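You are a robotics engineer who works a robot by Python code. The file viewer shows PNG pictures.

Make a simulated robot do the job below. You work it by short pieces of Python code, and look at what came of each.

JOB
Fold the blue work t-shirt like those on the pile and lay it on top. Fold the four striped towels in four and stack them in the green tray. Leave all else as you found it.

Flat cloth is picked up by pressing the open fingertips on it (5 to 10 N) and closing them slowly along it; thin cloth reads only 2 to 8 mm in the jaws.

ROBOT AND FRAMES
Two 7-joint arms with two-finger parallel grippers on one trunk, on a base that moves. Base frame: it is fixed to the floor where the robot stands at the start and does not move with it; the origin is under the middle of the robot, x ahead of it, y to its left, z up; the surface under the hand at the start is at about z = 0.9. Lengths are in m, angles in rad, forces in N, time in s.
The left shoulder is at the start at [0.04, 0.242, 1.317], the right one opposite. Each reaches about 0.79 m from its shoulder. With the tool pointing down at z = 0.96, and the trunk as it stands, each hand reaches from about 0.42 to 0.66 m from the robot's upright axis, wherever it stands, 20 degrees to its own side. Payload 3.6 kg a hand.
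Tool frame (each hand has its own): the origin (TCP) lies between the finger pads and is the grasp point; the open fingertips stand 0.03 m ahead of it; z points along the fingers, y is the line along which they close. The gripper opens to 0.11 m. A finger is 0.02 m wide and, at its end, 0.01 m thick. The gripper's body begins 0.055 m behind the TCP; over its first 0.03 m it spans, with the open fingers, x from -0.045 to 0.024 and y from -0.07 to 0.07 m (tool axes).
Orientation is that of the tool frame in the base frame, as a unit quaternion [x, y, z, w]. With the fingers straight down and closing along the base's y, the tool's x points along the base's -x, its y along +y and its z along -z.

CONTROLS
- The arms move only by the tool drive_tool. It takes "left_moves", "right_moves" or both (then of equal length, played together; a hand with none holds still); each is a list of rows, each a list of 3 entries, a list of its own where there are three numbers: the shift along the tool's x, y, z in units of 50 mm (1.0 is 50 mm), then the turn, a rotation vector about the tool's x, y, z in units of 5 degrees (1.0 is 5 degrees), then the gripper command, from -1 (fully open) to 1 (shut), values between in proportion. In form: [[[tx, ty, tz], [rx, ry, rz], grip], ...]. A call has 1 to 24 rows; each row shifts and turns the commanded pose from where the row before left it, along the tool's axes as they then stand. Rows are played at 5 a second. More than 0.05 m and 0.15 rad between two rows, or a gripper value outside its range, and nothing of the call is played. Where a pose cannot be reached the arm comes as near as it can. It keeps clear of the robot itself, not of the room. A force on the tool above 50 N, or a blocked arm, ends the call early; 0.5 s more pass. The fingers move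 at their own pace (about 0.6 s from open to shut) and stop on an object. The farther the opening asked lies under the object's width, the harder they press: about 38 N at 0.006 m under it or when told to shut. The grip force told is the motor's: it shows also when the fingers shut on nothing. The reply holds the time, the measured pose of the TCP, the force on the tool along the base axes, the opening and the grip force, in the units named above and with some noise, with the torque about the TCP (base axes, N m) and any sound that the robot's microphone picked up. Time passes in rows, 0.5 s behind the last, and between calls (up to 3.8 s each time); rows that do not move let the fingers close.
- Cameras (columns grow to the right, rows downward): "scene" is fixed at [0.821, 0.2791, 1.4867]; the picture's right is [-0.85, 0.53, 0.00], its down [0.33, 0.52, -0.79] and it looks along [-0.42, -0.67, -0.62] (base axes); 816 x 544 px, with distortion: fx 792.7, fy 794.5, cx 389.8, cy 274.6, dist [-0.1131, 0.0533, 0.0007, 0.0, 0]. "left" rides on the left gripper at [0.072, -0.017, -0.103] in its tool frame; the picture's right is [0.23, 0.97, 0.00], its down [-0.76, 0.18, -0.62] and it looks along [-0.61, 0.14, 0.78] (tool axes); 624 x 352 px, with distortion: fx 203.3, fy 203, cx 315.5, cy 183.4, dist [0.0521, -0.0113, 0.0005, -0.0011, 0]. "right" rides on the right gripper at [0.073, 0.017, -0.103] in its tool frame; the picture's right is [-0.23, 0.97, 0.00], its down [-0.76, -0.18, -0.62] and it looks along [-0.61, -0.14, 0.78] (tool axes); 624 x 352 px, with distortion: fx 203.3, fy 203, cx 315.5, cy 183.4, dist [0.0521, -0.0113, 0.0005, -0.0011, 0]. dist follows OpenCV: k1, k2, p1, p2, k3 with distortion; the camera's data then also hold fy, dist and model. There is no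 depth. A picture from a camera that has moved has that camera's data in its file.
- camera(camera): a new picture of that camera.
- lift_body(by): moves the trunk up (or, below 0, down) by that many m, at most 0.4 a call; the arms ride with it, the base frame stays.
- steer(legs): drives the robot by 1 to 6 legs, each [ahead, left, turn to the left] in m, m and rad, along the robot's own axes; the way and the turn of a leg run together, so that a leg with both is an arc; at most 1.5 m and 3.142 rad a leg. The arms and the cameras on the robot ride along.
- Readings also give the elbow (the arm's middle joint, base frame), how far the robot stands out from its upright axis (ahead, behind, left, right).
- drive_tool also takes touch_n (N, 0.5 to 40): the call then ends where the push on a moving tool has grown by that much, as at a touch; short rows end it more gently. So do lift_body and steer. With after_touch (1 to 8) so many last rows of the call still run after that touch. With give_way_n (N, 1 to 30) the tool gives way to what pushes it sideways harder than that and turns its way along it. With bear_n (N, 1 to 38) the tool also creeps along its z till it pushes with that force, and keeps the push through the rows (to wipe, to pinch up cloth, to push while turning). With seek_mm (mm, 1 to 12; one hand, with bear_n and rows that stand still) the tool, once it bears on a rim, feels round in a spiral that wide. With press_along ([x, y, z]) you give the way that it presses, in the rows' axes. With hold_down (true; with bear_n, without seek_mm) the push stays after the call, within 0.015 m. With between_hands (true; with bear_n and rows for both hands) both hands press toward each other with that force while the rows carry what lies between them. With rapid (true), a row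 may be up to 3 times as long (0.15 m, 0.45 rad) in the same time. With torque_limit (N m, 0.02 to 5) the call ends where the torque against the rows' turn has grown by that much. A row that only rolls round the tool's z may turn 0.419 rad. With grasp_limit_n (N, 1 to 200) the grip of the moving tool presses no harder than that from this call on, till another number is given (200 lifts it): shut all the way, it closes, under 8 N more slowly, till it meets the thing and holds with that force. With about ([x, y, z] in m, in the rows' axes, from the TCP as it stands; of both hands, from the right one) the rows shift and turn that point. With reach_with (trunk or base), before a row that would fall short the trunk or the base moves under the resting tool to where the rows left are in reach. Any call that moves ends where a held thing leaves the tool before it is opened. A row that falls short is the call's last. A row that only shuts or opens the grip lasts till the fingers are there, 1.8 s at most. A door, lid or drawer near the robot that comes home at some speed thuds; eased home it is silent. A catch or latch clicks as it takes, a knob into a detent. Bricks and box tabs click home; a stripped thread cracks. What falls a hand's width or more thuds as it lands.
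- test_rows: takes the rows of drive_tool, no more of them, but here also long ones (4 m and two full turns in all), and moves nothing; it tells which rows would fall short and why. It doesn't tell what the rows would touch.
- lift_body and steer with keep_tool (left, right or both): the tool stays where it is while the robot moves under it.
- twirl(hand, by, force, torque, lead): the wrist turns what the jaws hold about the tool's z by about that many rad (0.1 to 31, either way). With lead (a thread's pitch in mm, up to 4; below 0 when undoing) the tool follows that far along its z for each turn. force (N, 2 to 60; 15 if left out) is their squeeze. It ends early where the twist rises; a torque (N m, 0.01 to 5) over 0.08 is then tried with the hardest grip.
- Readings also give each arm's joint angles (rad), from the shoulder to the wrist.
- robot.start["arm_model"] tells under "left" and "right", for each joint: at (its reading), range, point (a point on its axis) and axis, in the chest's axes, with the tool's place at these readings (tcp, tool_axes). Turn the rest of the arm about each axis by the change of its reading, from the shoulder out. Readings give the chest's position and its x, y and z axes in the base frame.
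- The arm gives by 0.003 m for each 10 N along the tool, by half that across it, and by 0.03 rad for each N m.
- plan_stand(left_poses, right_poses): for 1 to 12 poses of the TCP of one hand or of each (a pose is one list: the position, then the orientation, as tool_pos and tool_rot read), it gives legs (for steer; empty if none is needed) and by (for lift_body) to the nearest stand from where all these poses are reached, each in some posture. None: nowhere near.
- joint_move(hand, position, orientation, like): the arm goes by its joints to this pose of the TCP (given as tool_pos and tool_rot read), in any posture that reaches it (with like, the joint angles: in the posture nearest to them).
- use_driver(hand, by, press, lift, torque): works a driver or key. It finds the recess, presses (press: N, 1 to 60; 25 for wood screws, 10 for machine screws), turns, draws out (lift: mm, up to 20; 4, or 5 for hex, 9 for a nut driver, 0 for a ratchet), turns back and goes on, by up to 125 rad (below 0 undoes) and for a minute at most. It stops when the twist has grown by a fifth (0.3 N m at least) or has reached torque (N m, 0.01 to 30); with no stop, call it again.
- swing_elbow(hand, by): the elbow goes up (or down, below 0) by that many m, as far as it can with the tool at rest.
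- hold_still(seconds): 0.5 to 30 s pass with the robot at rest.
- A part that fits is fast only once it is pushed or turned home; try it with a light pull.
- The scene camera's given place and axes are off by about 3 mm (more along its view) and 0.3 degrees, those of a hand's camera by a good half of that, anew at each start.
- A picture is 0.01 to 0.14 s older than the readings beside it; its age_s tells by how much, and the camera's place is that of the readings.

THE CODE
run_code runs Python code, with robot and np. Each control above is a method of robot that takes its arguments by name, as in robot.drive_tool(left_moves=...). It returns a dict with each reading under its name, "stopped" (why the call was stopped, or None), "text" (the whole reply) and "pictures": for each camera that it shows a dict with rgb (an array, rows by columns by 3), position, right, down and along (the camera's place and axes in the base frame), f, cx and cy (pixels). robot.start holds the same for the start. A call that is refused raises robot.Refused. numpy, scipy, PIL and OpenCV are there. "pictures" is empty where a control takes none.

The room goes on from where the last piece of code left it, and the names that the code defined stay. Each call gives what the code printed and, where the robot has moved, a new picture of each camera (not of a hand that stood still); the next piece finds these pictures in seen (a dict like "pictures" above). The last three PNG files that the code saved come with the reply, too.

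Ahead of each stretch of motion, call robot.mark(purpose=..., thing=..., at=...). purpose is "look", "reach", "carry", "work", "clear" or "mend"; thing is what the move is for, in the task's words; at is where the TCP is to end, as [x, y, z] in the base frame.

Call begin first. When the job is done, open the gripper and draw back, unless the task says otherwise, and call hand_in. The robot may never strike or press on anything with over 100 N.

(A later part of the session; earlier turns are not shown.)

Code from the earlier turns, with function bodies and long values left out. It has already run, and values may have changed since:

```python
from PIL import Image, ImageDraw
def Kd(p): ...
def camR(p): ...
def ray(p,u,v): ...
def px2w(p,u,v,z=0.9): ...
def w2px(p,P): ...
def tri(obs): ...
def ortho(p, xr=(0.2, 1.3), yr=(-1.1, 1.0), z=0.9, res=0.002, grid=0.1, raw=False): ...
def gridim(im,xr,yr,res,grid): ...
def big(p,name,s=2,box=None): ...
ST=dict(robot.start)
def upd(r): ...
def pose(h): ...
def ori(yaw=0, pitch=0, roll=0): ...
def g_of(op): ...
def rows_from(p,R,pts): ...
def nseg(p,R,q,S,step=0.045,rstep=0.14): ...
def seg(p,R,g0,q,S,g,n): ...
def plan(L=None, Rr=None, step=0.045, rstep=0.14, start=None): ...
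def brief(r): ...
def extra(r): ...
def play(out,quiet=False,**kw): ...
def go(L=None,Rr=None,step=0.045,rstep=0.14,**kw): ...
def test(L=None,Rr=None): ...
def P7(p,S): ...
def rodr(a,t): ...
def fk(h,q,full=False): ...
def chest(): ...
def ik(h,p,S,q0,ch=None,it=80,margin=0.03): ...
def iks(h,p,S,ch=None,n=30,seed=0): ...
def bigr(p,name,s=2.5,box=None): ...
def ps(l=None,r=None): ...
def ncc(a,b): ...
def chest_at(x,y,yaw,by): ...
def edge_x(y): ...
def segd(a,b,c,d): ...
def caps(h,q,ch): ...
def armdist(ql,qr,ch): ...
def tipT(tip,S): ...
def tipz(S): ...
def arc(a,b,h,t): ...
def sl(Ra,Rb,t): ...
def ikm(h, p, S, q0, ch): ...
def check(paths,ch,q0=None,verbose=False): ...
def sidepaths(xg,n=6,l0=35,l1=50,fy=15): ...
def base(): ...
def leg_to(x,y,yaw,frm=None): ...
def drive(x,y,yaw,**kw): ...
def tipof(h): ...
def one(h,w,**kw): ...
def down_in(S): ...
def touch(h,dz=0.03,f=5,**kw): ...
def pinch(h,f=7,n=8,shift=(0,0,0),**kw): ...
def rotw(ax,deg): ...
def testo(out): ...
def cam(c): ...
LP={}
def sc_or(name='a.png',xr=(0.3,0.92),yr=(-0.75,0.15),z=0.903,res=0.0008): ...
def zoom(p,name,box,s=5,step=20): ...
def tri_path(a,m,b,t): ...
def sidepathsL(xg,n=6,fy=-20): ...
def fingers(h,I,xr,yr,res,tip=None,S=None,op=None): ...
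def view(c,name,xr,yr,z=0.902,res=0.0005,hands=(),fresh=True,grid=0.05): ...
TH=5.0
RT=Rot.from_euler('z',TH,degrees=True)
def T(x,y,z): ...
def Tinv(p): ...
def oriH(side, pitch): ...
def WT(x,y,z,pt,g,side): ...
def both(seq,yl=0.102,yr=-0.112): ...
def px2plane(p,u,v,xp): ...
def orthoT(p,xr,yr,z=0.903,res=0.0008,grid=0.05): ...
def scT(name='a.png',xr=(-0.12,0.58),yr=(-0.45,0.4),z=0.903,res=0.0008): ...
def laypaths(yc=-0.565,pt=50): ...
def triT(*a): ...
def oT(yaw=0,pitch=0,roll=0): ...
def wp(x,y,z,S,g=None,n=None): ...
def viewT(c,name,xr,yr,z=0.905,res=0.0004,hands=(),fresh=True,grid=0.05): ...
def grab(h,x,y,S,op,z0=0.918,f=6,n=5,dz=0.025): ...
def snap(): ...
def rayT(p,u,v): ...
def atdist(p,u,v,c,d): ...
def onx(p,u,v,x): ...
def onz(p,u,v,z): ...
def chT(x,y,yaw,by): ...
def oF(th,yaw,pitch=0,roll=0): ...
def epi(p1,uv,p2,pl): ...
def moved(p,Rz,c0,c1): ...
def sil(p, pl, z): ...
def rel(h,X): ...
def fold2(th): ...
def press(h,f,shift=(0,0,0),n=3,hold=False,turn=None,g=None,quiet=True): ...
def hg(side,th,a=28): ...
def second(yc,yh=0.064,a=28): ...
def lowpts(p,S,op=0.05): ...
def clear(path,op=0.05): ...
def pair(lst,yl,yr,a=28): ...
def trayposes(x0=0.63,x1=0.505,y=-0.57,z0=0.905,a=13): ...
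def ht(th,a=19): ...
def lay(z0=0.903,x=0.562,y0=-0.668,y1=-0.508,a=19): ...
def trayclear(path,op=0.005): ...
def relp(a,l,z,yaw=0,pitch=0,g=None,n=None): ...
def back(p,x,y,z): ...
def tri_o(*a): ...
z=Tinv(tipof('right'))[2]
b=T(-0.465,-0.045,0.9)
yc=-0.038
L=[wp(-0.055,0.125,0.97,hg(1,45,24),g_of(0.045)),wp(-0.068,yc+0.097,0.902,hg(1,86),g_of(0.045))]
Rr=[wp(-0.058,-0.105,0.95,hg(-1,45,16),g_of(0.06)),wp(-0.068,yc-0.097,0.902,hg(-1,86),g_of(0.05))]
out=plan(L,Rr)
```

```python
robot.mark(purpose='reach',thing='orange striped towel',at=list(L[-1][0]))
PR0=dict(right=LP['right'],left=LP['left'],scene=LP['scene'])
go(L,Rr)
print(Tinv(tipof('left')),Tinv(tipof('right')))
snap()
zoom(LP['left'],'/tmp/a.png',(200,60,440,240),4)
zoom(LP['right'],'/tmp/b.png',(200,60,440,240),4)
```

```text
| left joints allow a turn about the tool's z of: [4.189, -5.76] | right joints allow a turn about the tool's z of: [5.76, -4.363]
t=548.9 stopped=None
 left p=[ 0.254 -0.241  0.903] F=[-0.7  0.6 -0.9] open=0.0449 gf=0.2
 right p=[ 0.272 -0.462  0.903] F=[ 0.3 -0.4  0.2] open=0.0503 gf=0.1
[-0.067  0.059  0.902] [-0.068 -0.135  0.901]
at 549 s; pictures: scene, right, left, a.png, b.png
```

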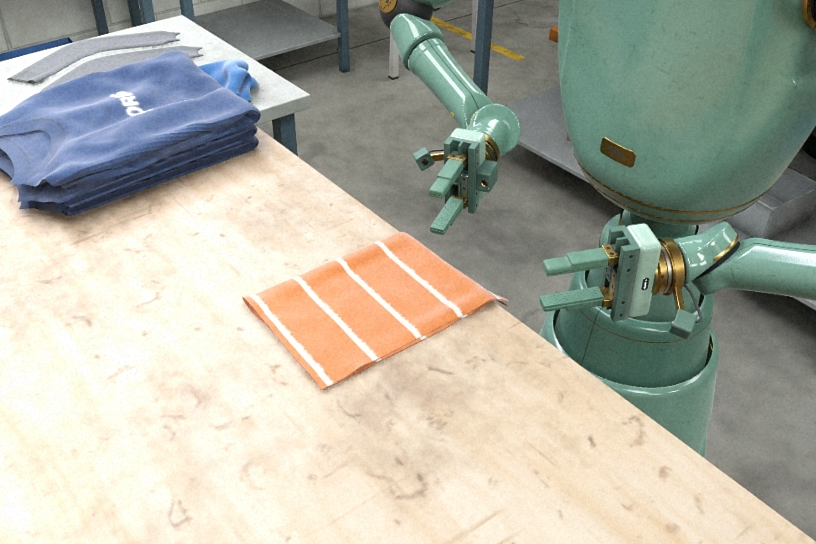

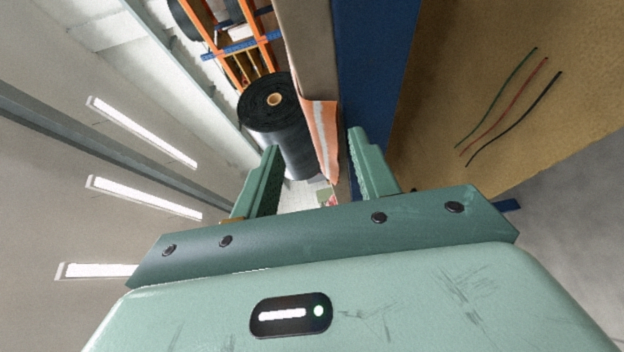

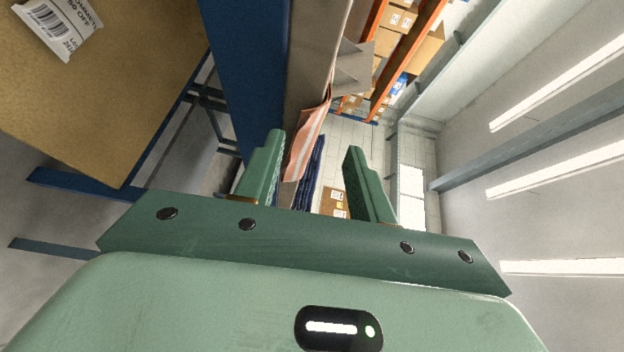

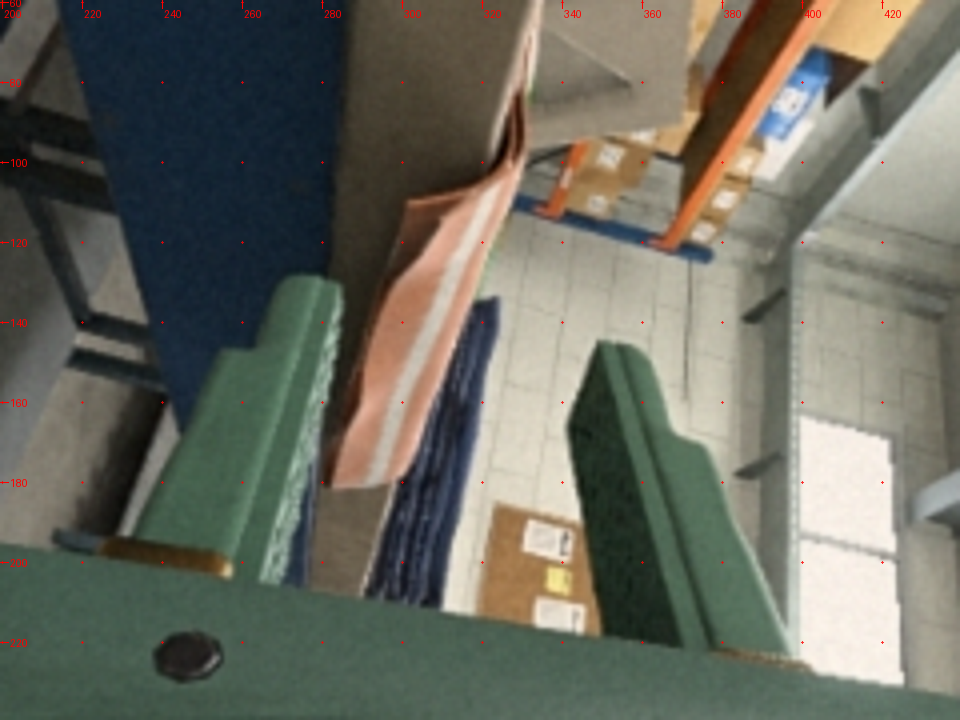

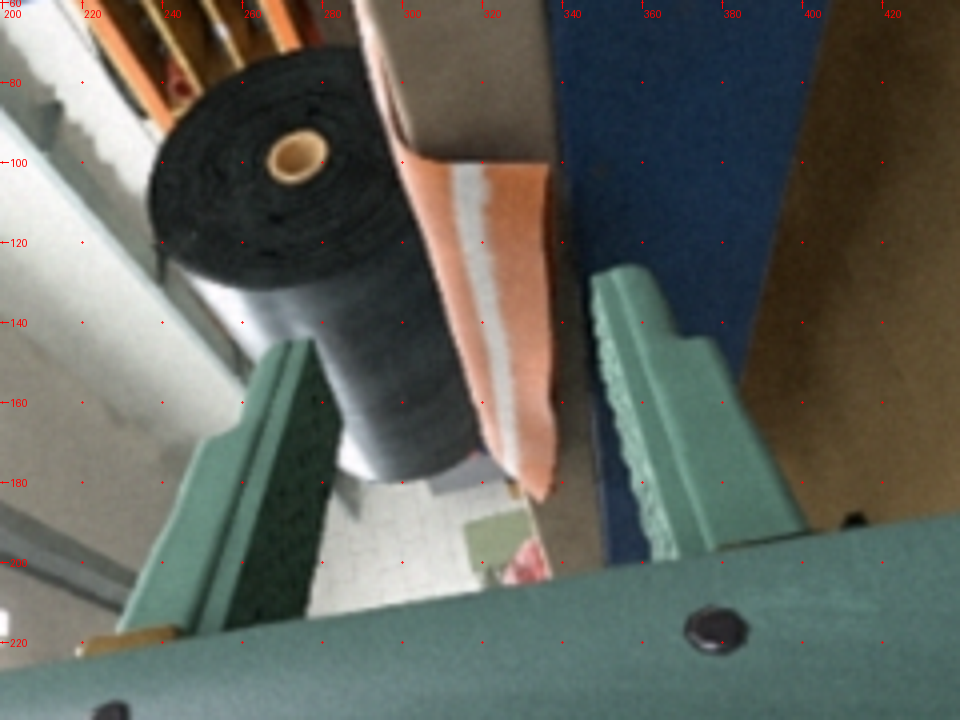

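```python
XL=triT((LP['left'],301,110),(LP['right'],335,184))
XR=triT((LP['right'],336.5,100),(LP['left'],282,181))
for c,u,v in(('right',313,100),('right',302,97),('right',336,130),('left',322,104),('left',298,128),('left',290,148)):
    print(c,u,v,[Tinv(onx(LP[c],u,v,x)).round(4) if False else None for x in (0,)])
```

```text
[-0.022  0.046  0.89 ] [8.2 4.4]
[-0.019 -0.125  0.875] [0.2 0.1]
right 313 100 [None]
right 302 97 [None]
right 336 130 [None]
left 322 104 [None]
left 298 128 [None]
left 290 148 [None]
at 549 s; pictures: none, as the robot has not moved
```

```python
for c,u,v in(('left',301,110),('left',298,128),('left',292,143),('left',289,160),('right',336.5,112),('right',337,140),('right',338,170),('right',335,184)):
    print(c,u,v,[onx(LP[c],u,v,x).round(4) for x in (-0.018,-0.024,-0.03)])
triT((PR0['left'],304.5,144.5),(LP['left'],301,110),(PR0['scene'],508.5,301))
triT((LP['left'],301,110),(LP['scene'],508.5,301))
```

```text
left 301 110 [array([-0.018,  0.042,  0.883]), array([-0.024,  0.048,  0.883]), array([-0.03 ,  0.055,  0.883])]
left 298 128 [array([-0.018,  0.016,  0.883]), array([-0.024,  0.024,  0.883]), array([-0.03 ,  0.032,  0.884])]
left 292 143 [array([-0.018, -0.012,  0.88 ]), array([-0.024, -0.004,  0.88 ]), array([-0.03 ,  0.005,  0.881])]
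left 289 160 [array([-0.018, -0.052,  0.88 ]), array([-0.024, -0.042,  0.88 ]), array([-0.03 , -0.031,  0.881])]
right 336.5 112 [array([-0.018, -0.11 ,  0.876]), array([-0.024, -0.117,  0.877]), array([-0.03 , -0.123,  0.877])]
right 337 140 [array([-0.018, -0.067,  0.88 ]), array([-0.024, -0.075,  0.881]), array([-0.03 , -0.084,  0.881])]
right 338 170 [array([-0.018,  0.007,  0.887]), array([-0.024, -0.004,  0.887]), array([-0.03 , -0.016,  0.887])]
right 335 184 [array([-0.018,  0.056,  0.897]), array([-0.024,  0.042,  0.897]), array([-0.03 ,  0.027,  0.896])]
[-0.027  0.049  0.887] [3.8 4.8 3.2]
[-0.029  0.052  0.884] [1.3 0.9]
at 549 s; pictures: none, as the robot has not moved
```

```python
yl,yr=0.031,-0.105
L=[wp(-0.04,yl+0.014,0.895,hg(1,86),None,2),wp(-0.0135,yl,0.895,hg(1,86),None,3)]
Rr=[wp(-0.04,yr-0.014,0.891,hg(-1,86),None,2),wp(-0.012,yr,0.891,hg(-1,86),None,3)]
robot.mark(purpose='reach',thing='orange striped towel',at=list(L[-1][0]))
go(L,Rr)
print(Tinv(tipof('left')),Tinv(tipof('right')))
snap()
zoom(LP['left'],'/tmp/a.png',(220,70,420,220),4)
zoom(LP['right'],'/tmp/b.png',(220,70,420,220),4)
```

```text
| left joints allow a turn about the tool's z of: [4.363, -5.76] | right joints allow a turn about the tool's z of: [5.76, -4.363]
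t=550.8 stopped=None
 left p=[ 0.31  -0.264  0.897] F=[-0.7  0.1 -1. ] open=0.0449 gf=0.1
 right p=[ 0.326 -0.427  0.893] F=[ 0.3 -0.4  0.1] open=0.0503 gf=0.0
[-0.013  0.031  0.895] [-0.011 -0.105  0.892]
at 551 s; pictures: scene, right, left, a.png, b.png
```

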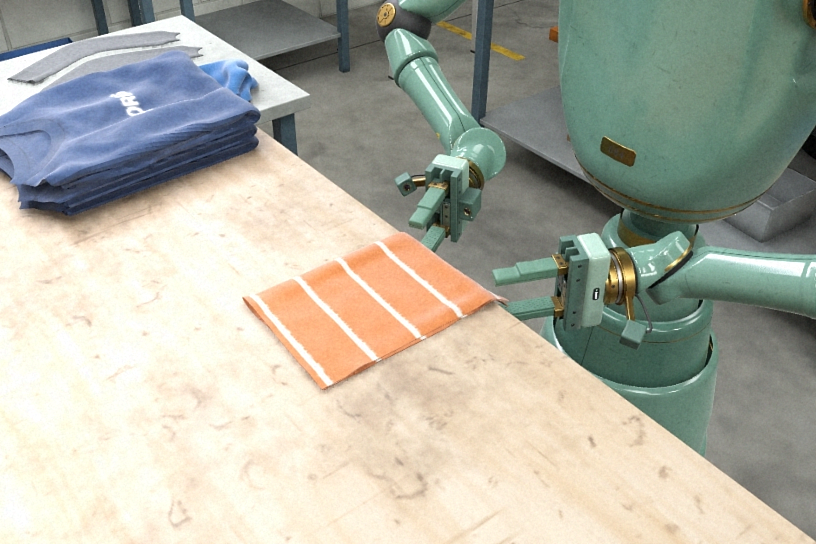

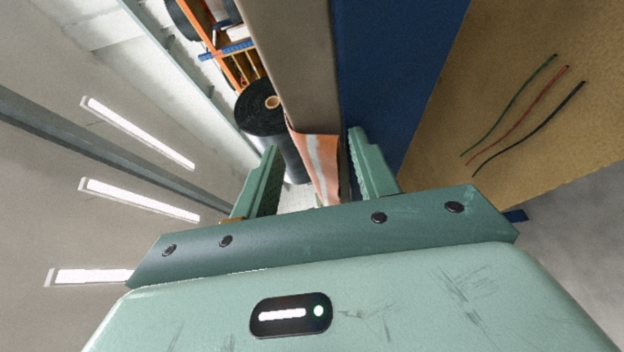

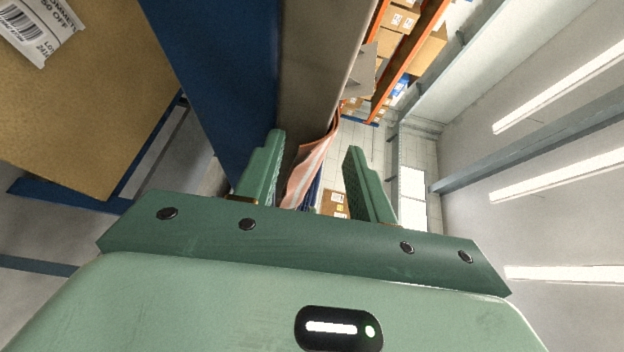

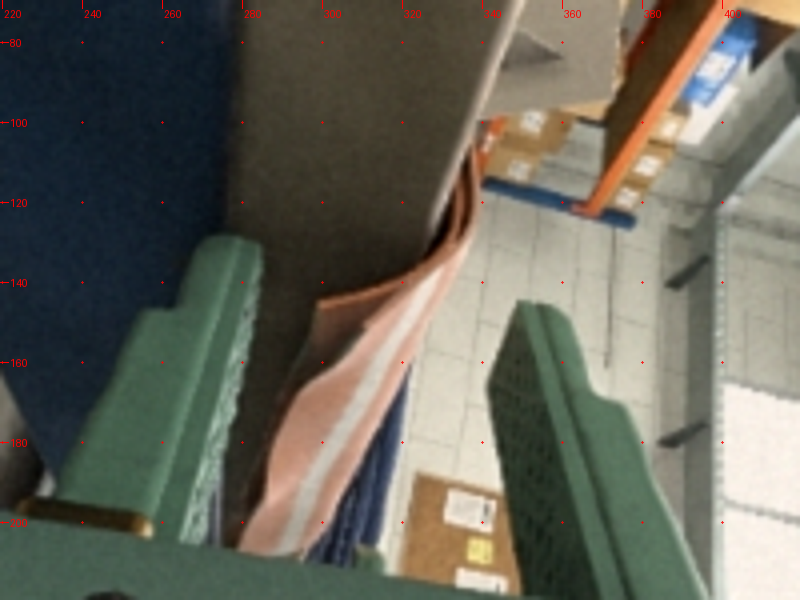

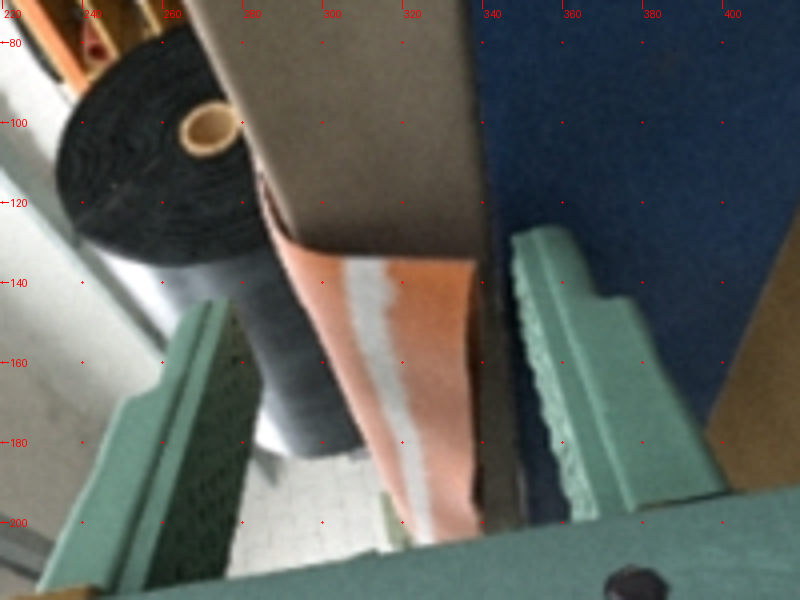

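```python
L=[wp(-0.0125,yl,0.902,hg(1,86),1.0,4),(None,None,1.0,2)]
Rr=[wp(-0.012,yr,0.901,hg(-1,86),1.0,4),(None,None,1.0,2)]
go(L,Rr)
print(Tinv(tipof('left')),Tinv(tipof('right')))
snap()
zoom(LP['left'],'/tmp/a.png',(220,70,420,220),4)
zoom(LP['right'],'/tmp/b.png',(220,70,420,220),4)
scT('/tmp/c.png',(-0.1,0.3),(-0.25,0.15),0.905,0.0005)
```

```text
| left joints allow a turn about the tool's z of: [4.363, -5.585] | right joints allow a turn about the tool's z of: [5.585, -4.363]
t=552.1 stopped=None
 left p=[ 0.31  -0.264  0.904] F=[-0.4 -1.1 -0.6] open=0.0032 gf=5.0
 right p=[ 0.324 -0.427  0.903] F=[-0.8  1.2 -0.2] open=0.0022 gf=37.4
[-0.013  0.031  0.902] [-0.013 -0.105  0.901]
at 552 s; pictures: scene, right, left, a.png, b.png, c.png
```

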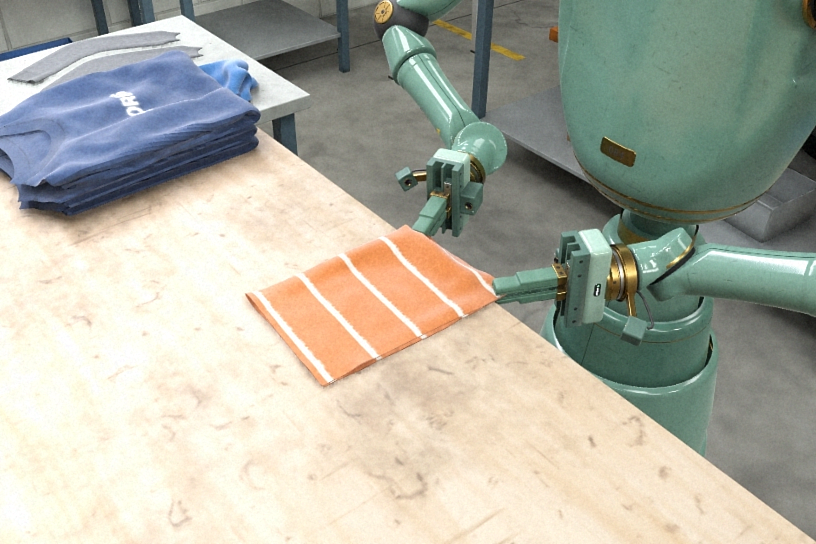

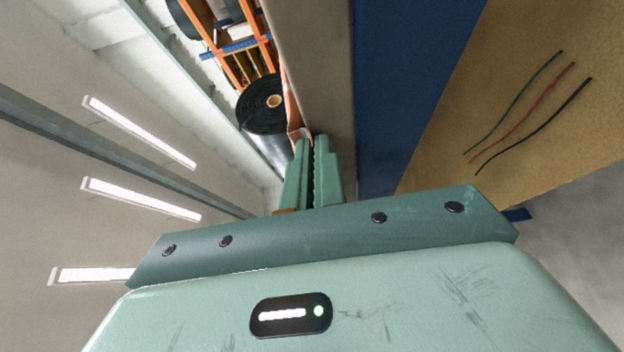

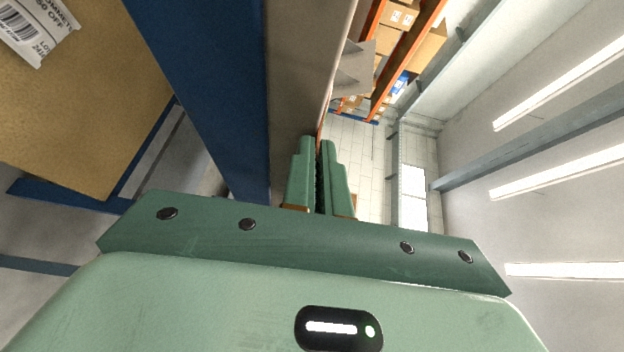

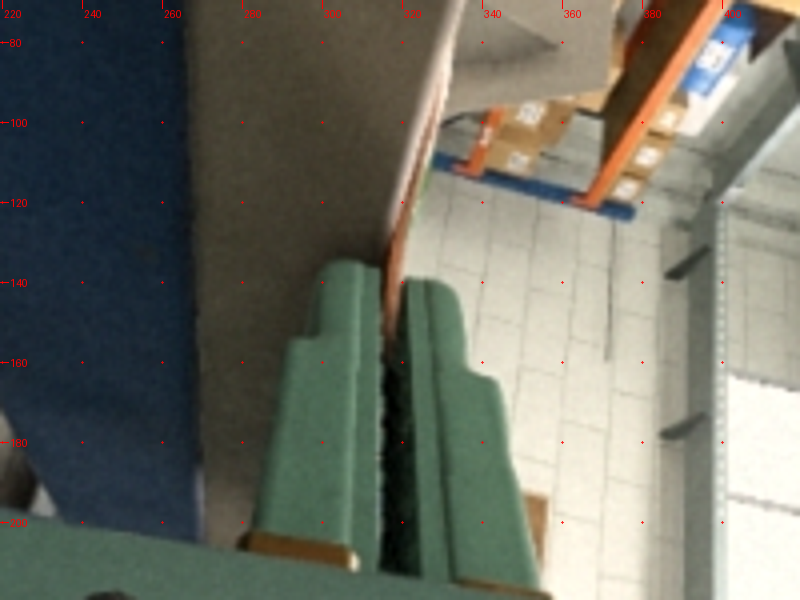

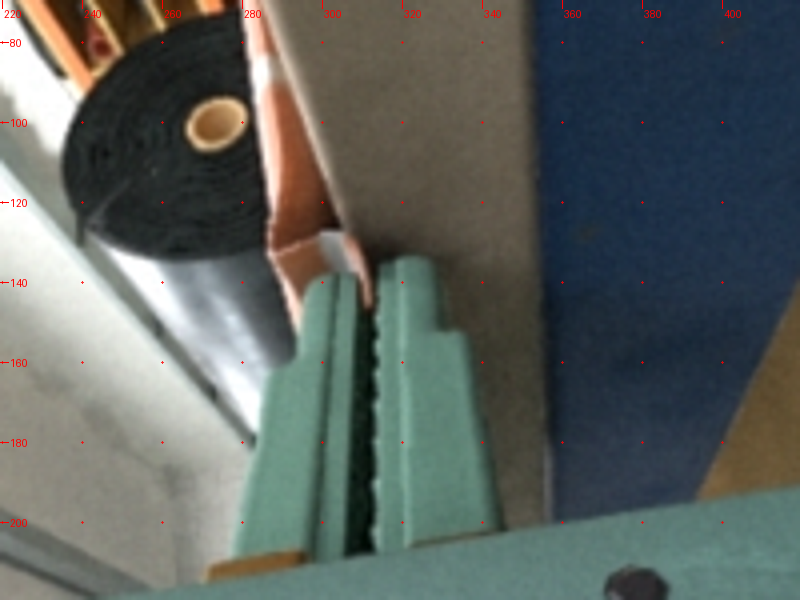

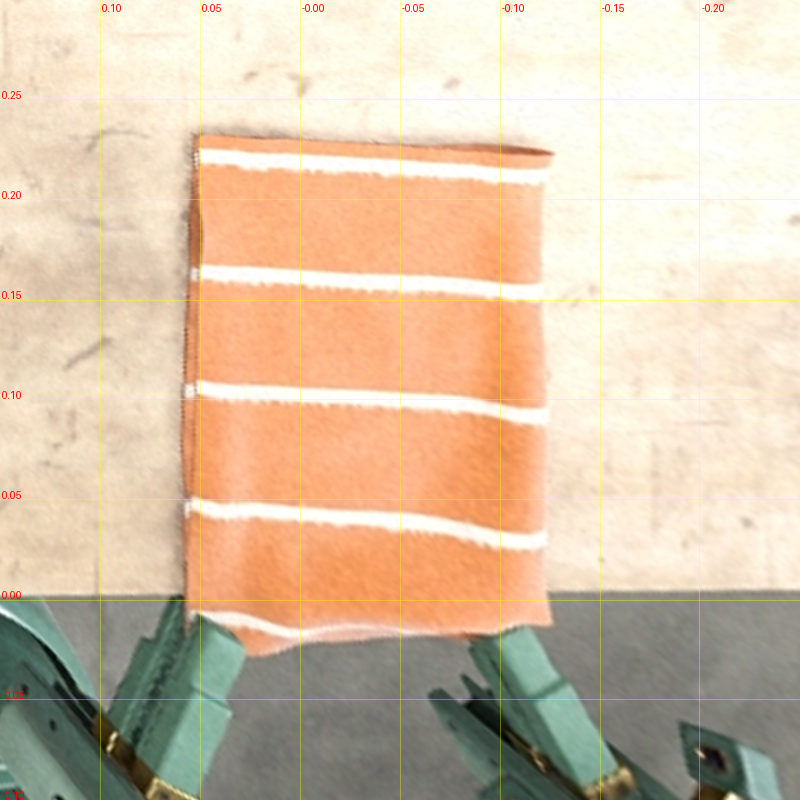

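```python
r=upd(robot.camera(camera='left'));brief(r) if 'left_tool_pos' in r else print(r.keys(), r['text'])
```

```text
dict_keys(['stopped', 'text', 'taken', 'pictures']) taken
at 552 s; pictures: none, as the robot has not moved
```

```python
L,Rr=pair([(-0.02,0,0.918,76,1.0,2),(-0.045,0,0.965,45),(-0.062,0,1.005,18),(-0.082,0,1.017,12,None,2)],yl,yr)
# right hand holds ~6 mm less cloth: keep it a little higher
Rr=[(w[0]+np.array([0,0,dz]),)+tuple(w[1:]) for w,dz in zip(Rr,(0.001,0.003,0.005,0.005))]
robot.mark(purpose='work',thing='orange striped towel',at=list(tipT(T(0.072,yl,0.92),hg(1,-22))))
go(L,Rr)
print(Tinv(tipof('left')),Tinv(tipof('right')))
snap()
scT('/tmp/c.png',(-0.1,0.3),(-0.25,0.15),0.905,0.0005)
zoom(LP['scene'],'/tmp/a.png',(300,100,600,380),3)
```

```text
| left joints allow a turn about the tool's z of: [3.142, -2.793] | right joints allow a turn about the tool's z of: [2.618, -3.316]
t=555.1 stopped=None
 left p=[ 0.262 -0.267  1.044] F=[-0.1  0.2 -1.1] open=0.0031 gf=5.2
 right p=[ 0.276 -0.432  1.048] F=[0.1 0.3 0.3] open=0.0022 gf=38.2
[-0.082  0.032  1.018] [-0.082 -0.106  1.022]
at 555 s; pictures: scene, right, left, c.png, a.png
```

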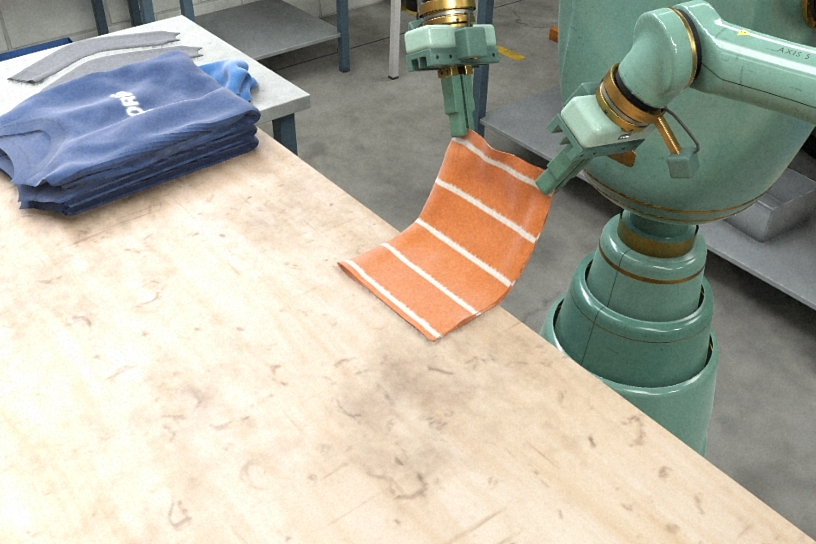

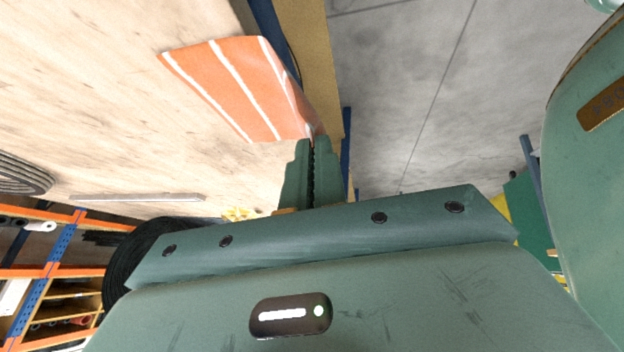

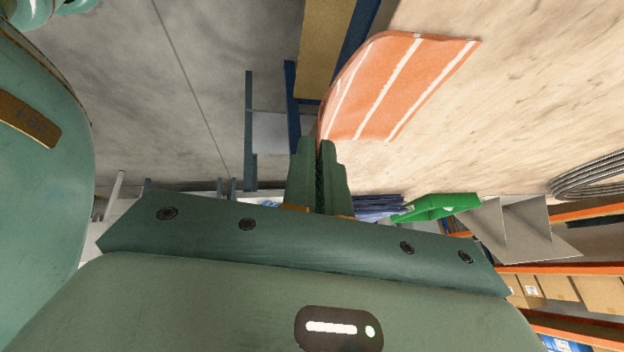

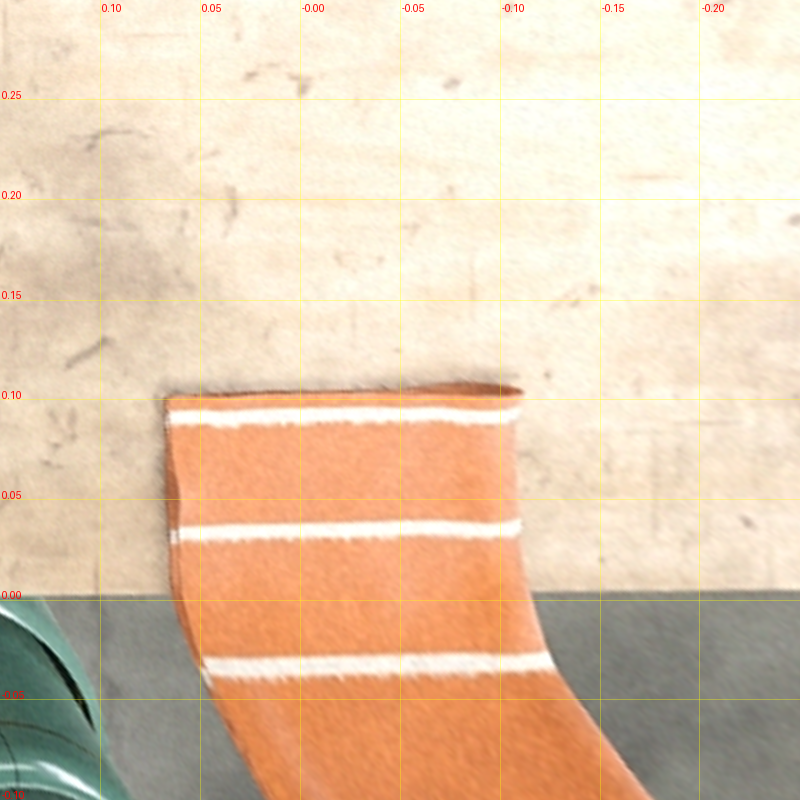

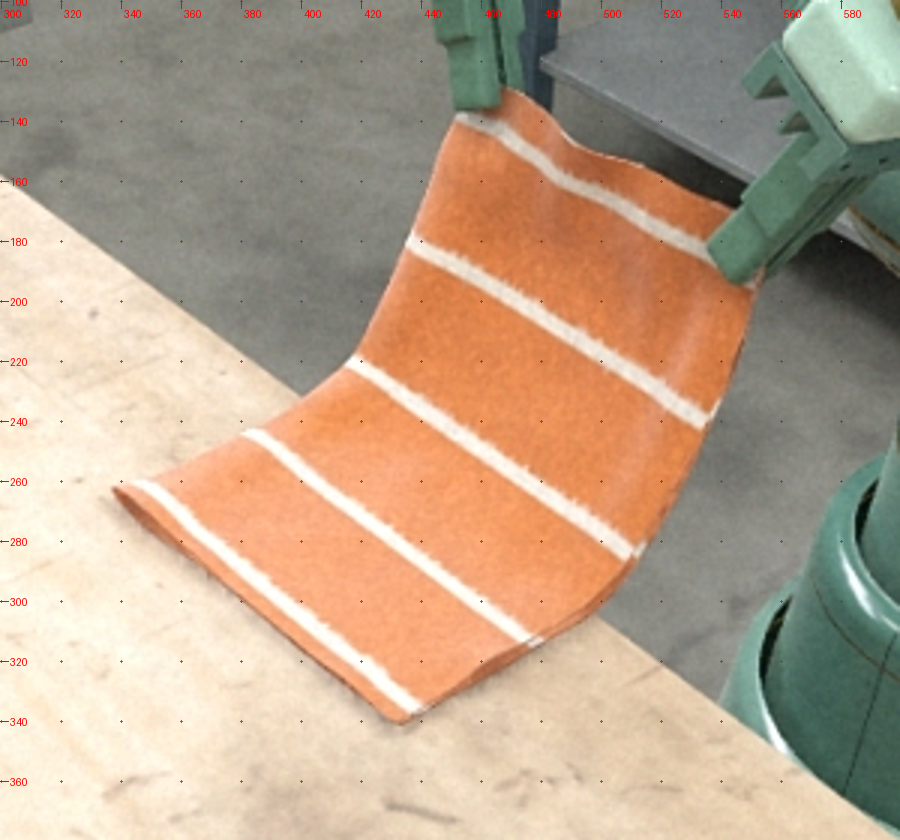

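```python
L,Rr=pair([(-0.090,0.003,1.018,10,1.0,1),(-0.035,0.006,1.018,2),(0.032,0.008,0.982,-10),(0.069,0.008,0.922,-22,None,3)],yl,yr)
Rr=[(w[0]+RT.apply(d),)+tuple(w[1:]) for w,d in zip(Rr,((0,0,0.005),(0,0,0.005),(0.003,0,0.004),(0.005,0,0.0)))]
go(L,Rr,grasp_limit_n=200)
print(Tinv(tipof('left')),Tinv(tipof('right')))
snap()
scT('/tmp/c.png',(-0.1,0.3),(-0.25,0.15),0.905,0.0005)
zoom(LP['scene'],'/tmp/a.png',(300,140,600,380),3)
zoom(LP['left'],'/tmp/b.png',(200,40,440,220),4)
```

```text
| left joints allow a turn about the tool's z of: [2.793, -3.665] | right joints allow a turn about the tool's z of: [3.491, -2.793]
t=558.1 stopped=None
 left p=[ 0.428 -0.245  0.946] F=[-0.1 -0.1 -0.9] open=0.0031 gf=4.6
 right p=[ 0.447 -0.409  0.947] F=[-0.4  0.3  0.9] open=0.0022 gf=38.3
[0.069 0.039 0.921] [ 0.074 -0.097  0.923]
at 558 s; pictures: scene, right, left, c.png, a.png, b.png
```

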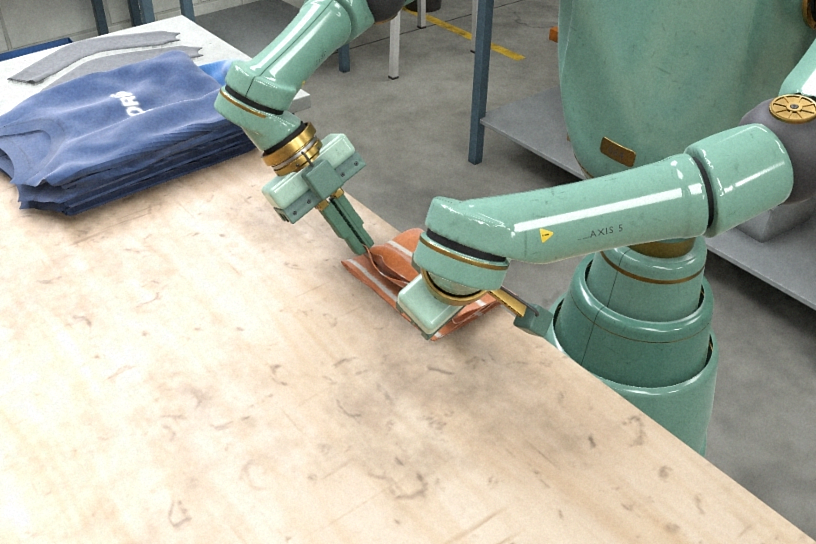

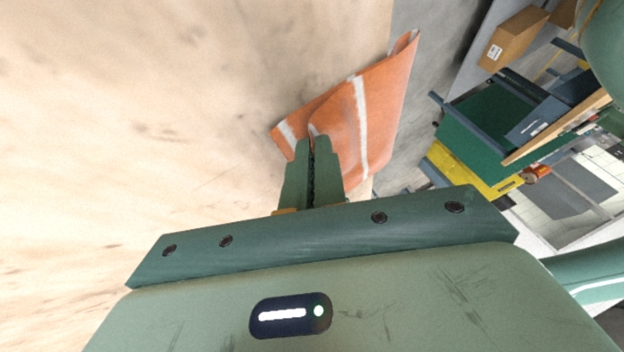

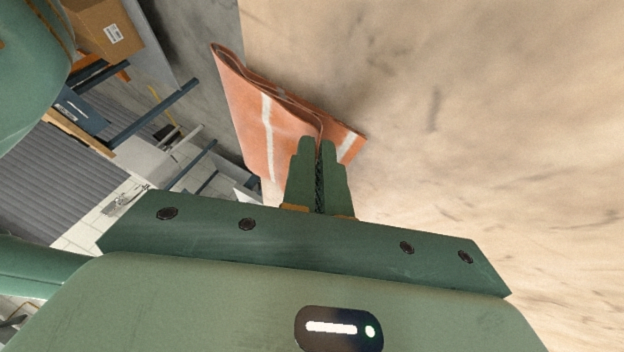

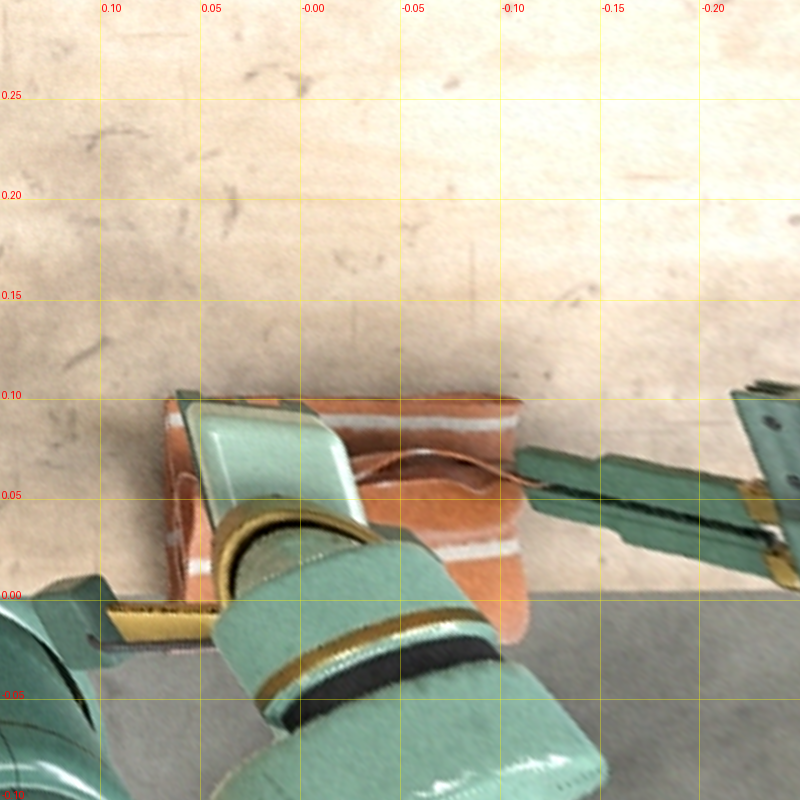

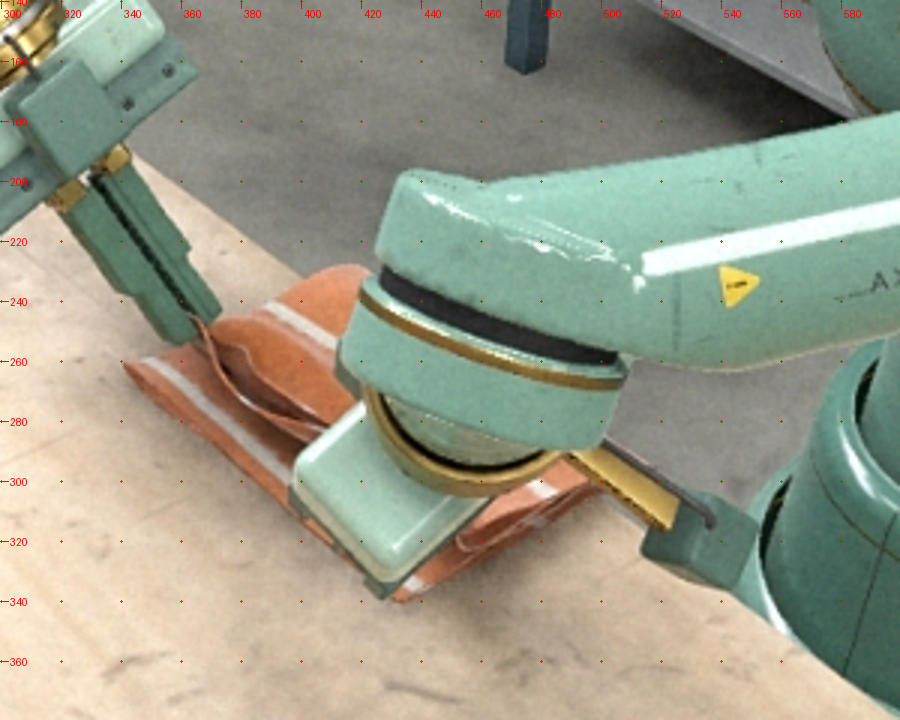

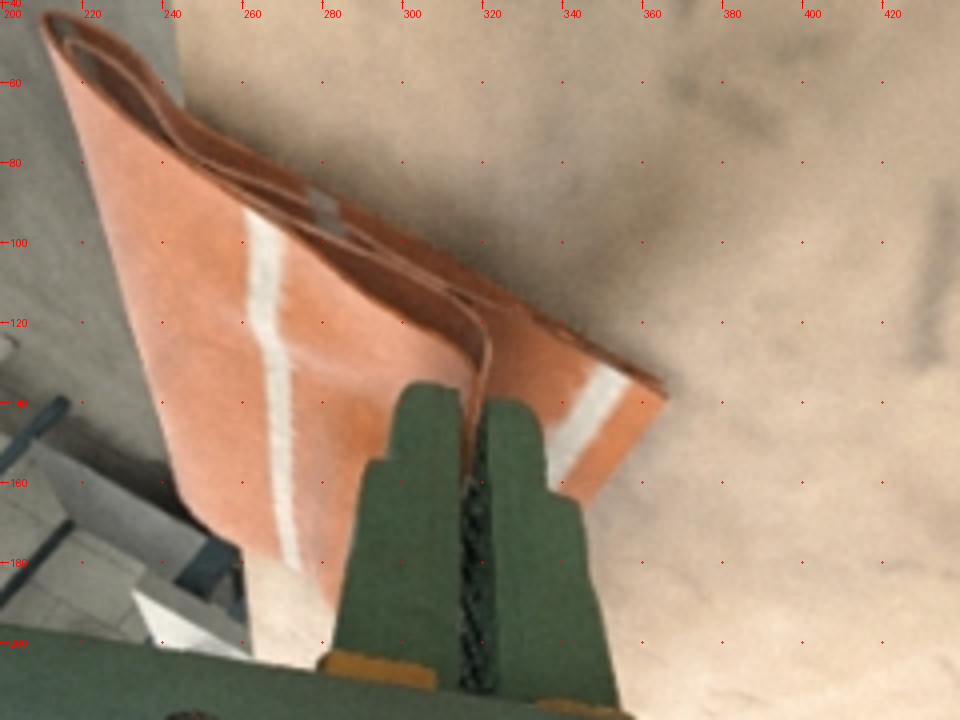

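```python
for c,u,v,z in(('left',366,138,0.903),('left',353,132,0.904),('left',280,88,0.902),('left',264,92,0.912),('left',211,43,0.90),('right',270,131,0.905),('right',284,120,0.908),('right',355,77,0.913),('right',420,30,0.9)):
    print(c,u,v,onz(LP[c],u,v,z).round(4))
viewT('left','/tmp/a.png',(-0.06,0.14),(-0.14,0.1),0.908,0.0003,fresh=False,grid=0.02)
viewT('right','/tmp/b.png',(-0.06,0.14),(-0.14,0.1),0.908,0.0003,fresh=False,grid=0.02)
```

```text
left 366 138 [0.097 0.056 0.903]
left 353 132 [0.087 0.055 0.904]
left 280 88 [0.027 0.055 0.902]
left 264 92 [0.021 0.054 0.912]
left 211 43 [-0.029  0.056  0.9  ]
right 270 131 [ 0.095 -0.118  0.905]
right 284 120 [ 0.084 -0.124  0.908]
right 355 77 [ 0.034 -0.13   0.913]
right 420 30 [-0.024 -0.123  0.9  ]
at 558 s; pictures: a.png, b.png
```

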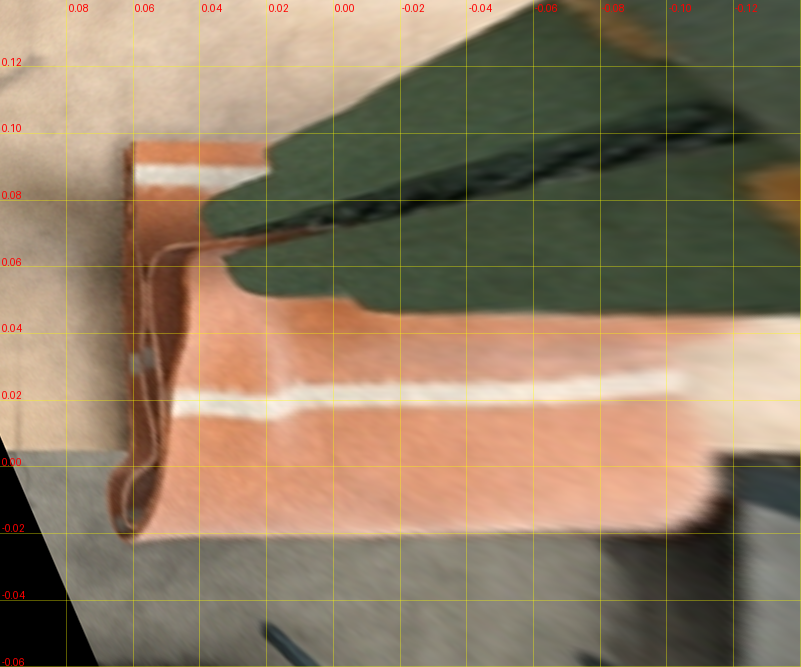

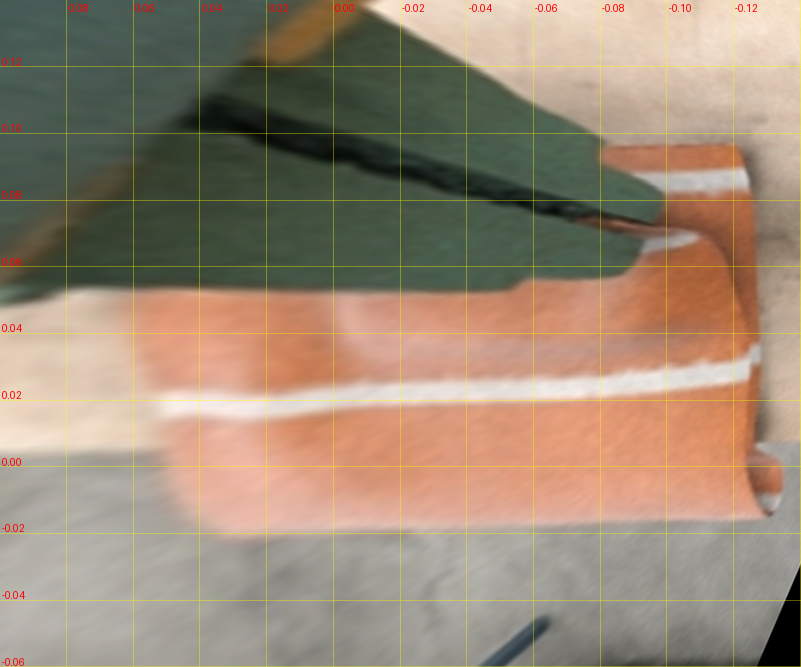

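```python
g=g_of(0.016)
L,Rr=pair([(0.070,0.008,0.922,-22,g,2),(0.090,0.008,0.921,-16,g,2),(0.114,0.008,0.920,-10,g,2)],yl,yr)
Rr=[(w[0]+RT.apply((0.003,0,0.001)),)+tuple(w[1:]) for w in Rr]
L+= [wp(0.118,0.06,0.965,hg(1,-5,26)),wp(0.08,0.14,1.03,hg(1,0,22))]
Rr+=[wp(0.118,-0.105,0.965,hg(-1,-5,24)),wp(0.06,-0.105,1.02,hg(-1,12,18),g_of(0.04))]
robot.mark(purpose='clear',thing='orange striped towel',at=list(L[-1][0]))
go(L,Rr)
snap()
scT('/tmp/c.png',(-0.1,0.3),(-0.25,0.15),0.908,0.0005)
viewT('right','/tmp/b.png',(-0.06,0.16),(-0.16,0.1),0.908,0.0003,fresh=False,grid=0.02)
viewT('left','/tmp/a.png',(-0.06,0.16),(-0.16,0.1),0.908,0.0003,fresh=False,grid=0.02)
```

```text
| left joints allow a turn about the tool's z of: [3.316, -3.84] | right joints allow a turn about the tool's z of: [3.665, -3.142]
t=561.0 stopped=None
 left p=[ 0.42  -0.147  1.056] F=[ 0.   0.2 -0.5] open=0.0161 gf=0.0
 right p=[ 0.418 -0.414  1.047] F=[-0.2  0.3  0.6] open=0.0403 gf=0.0
at 561 s; pictures: scene, right, left, c.png, b.png, a.png
```

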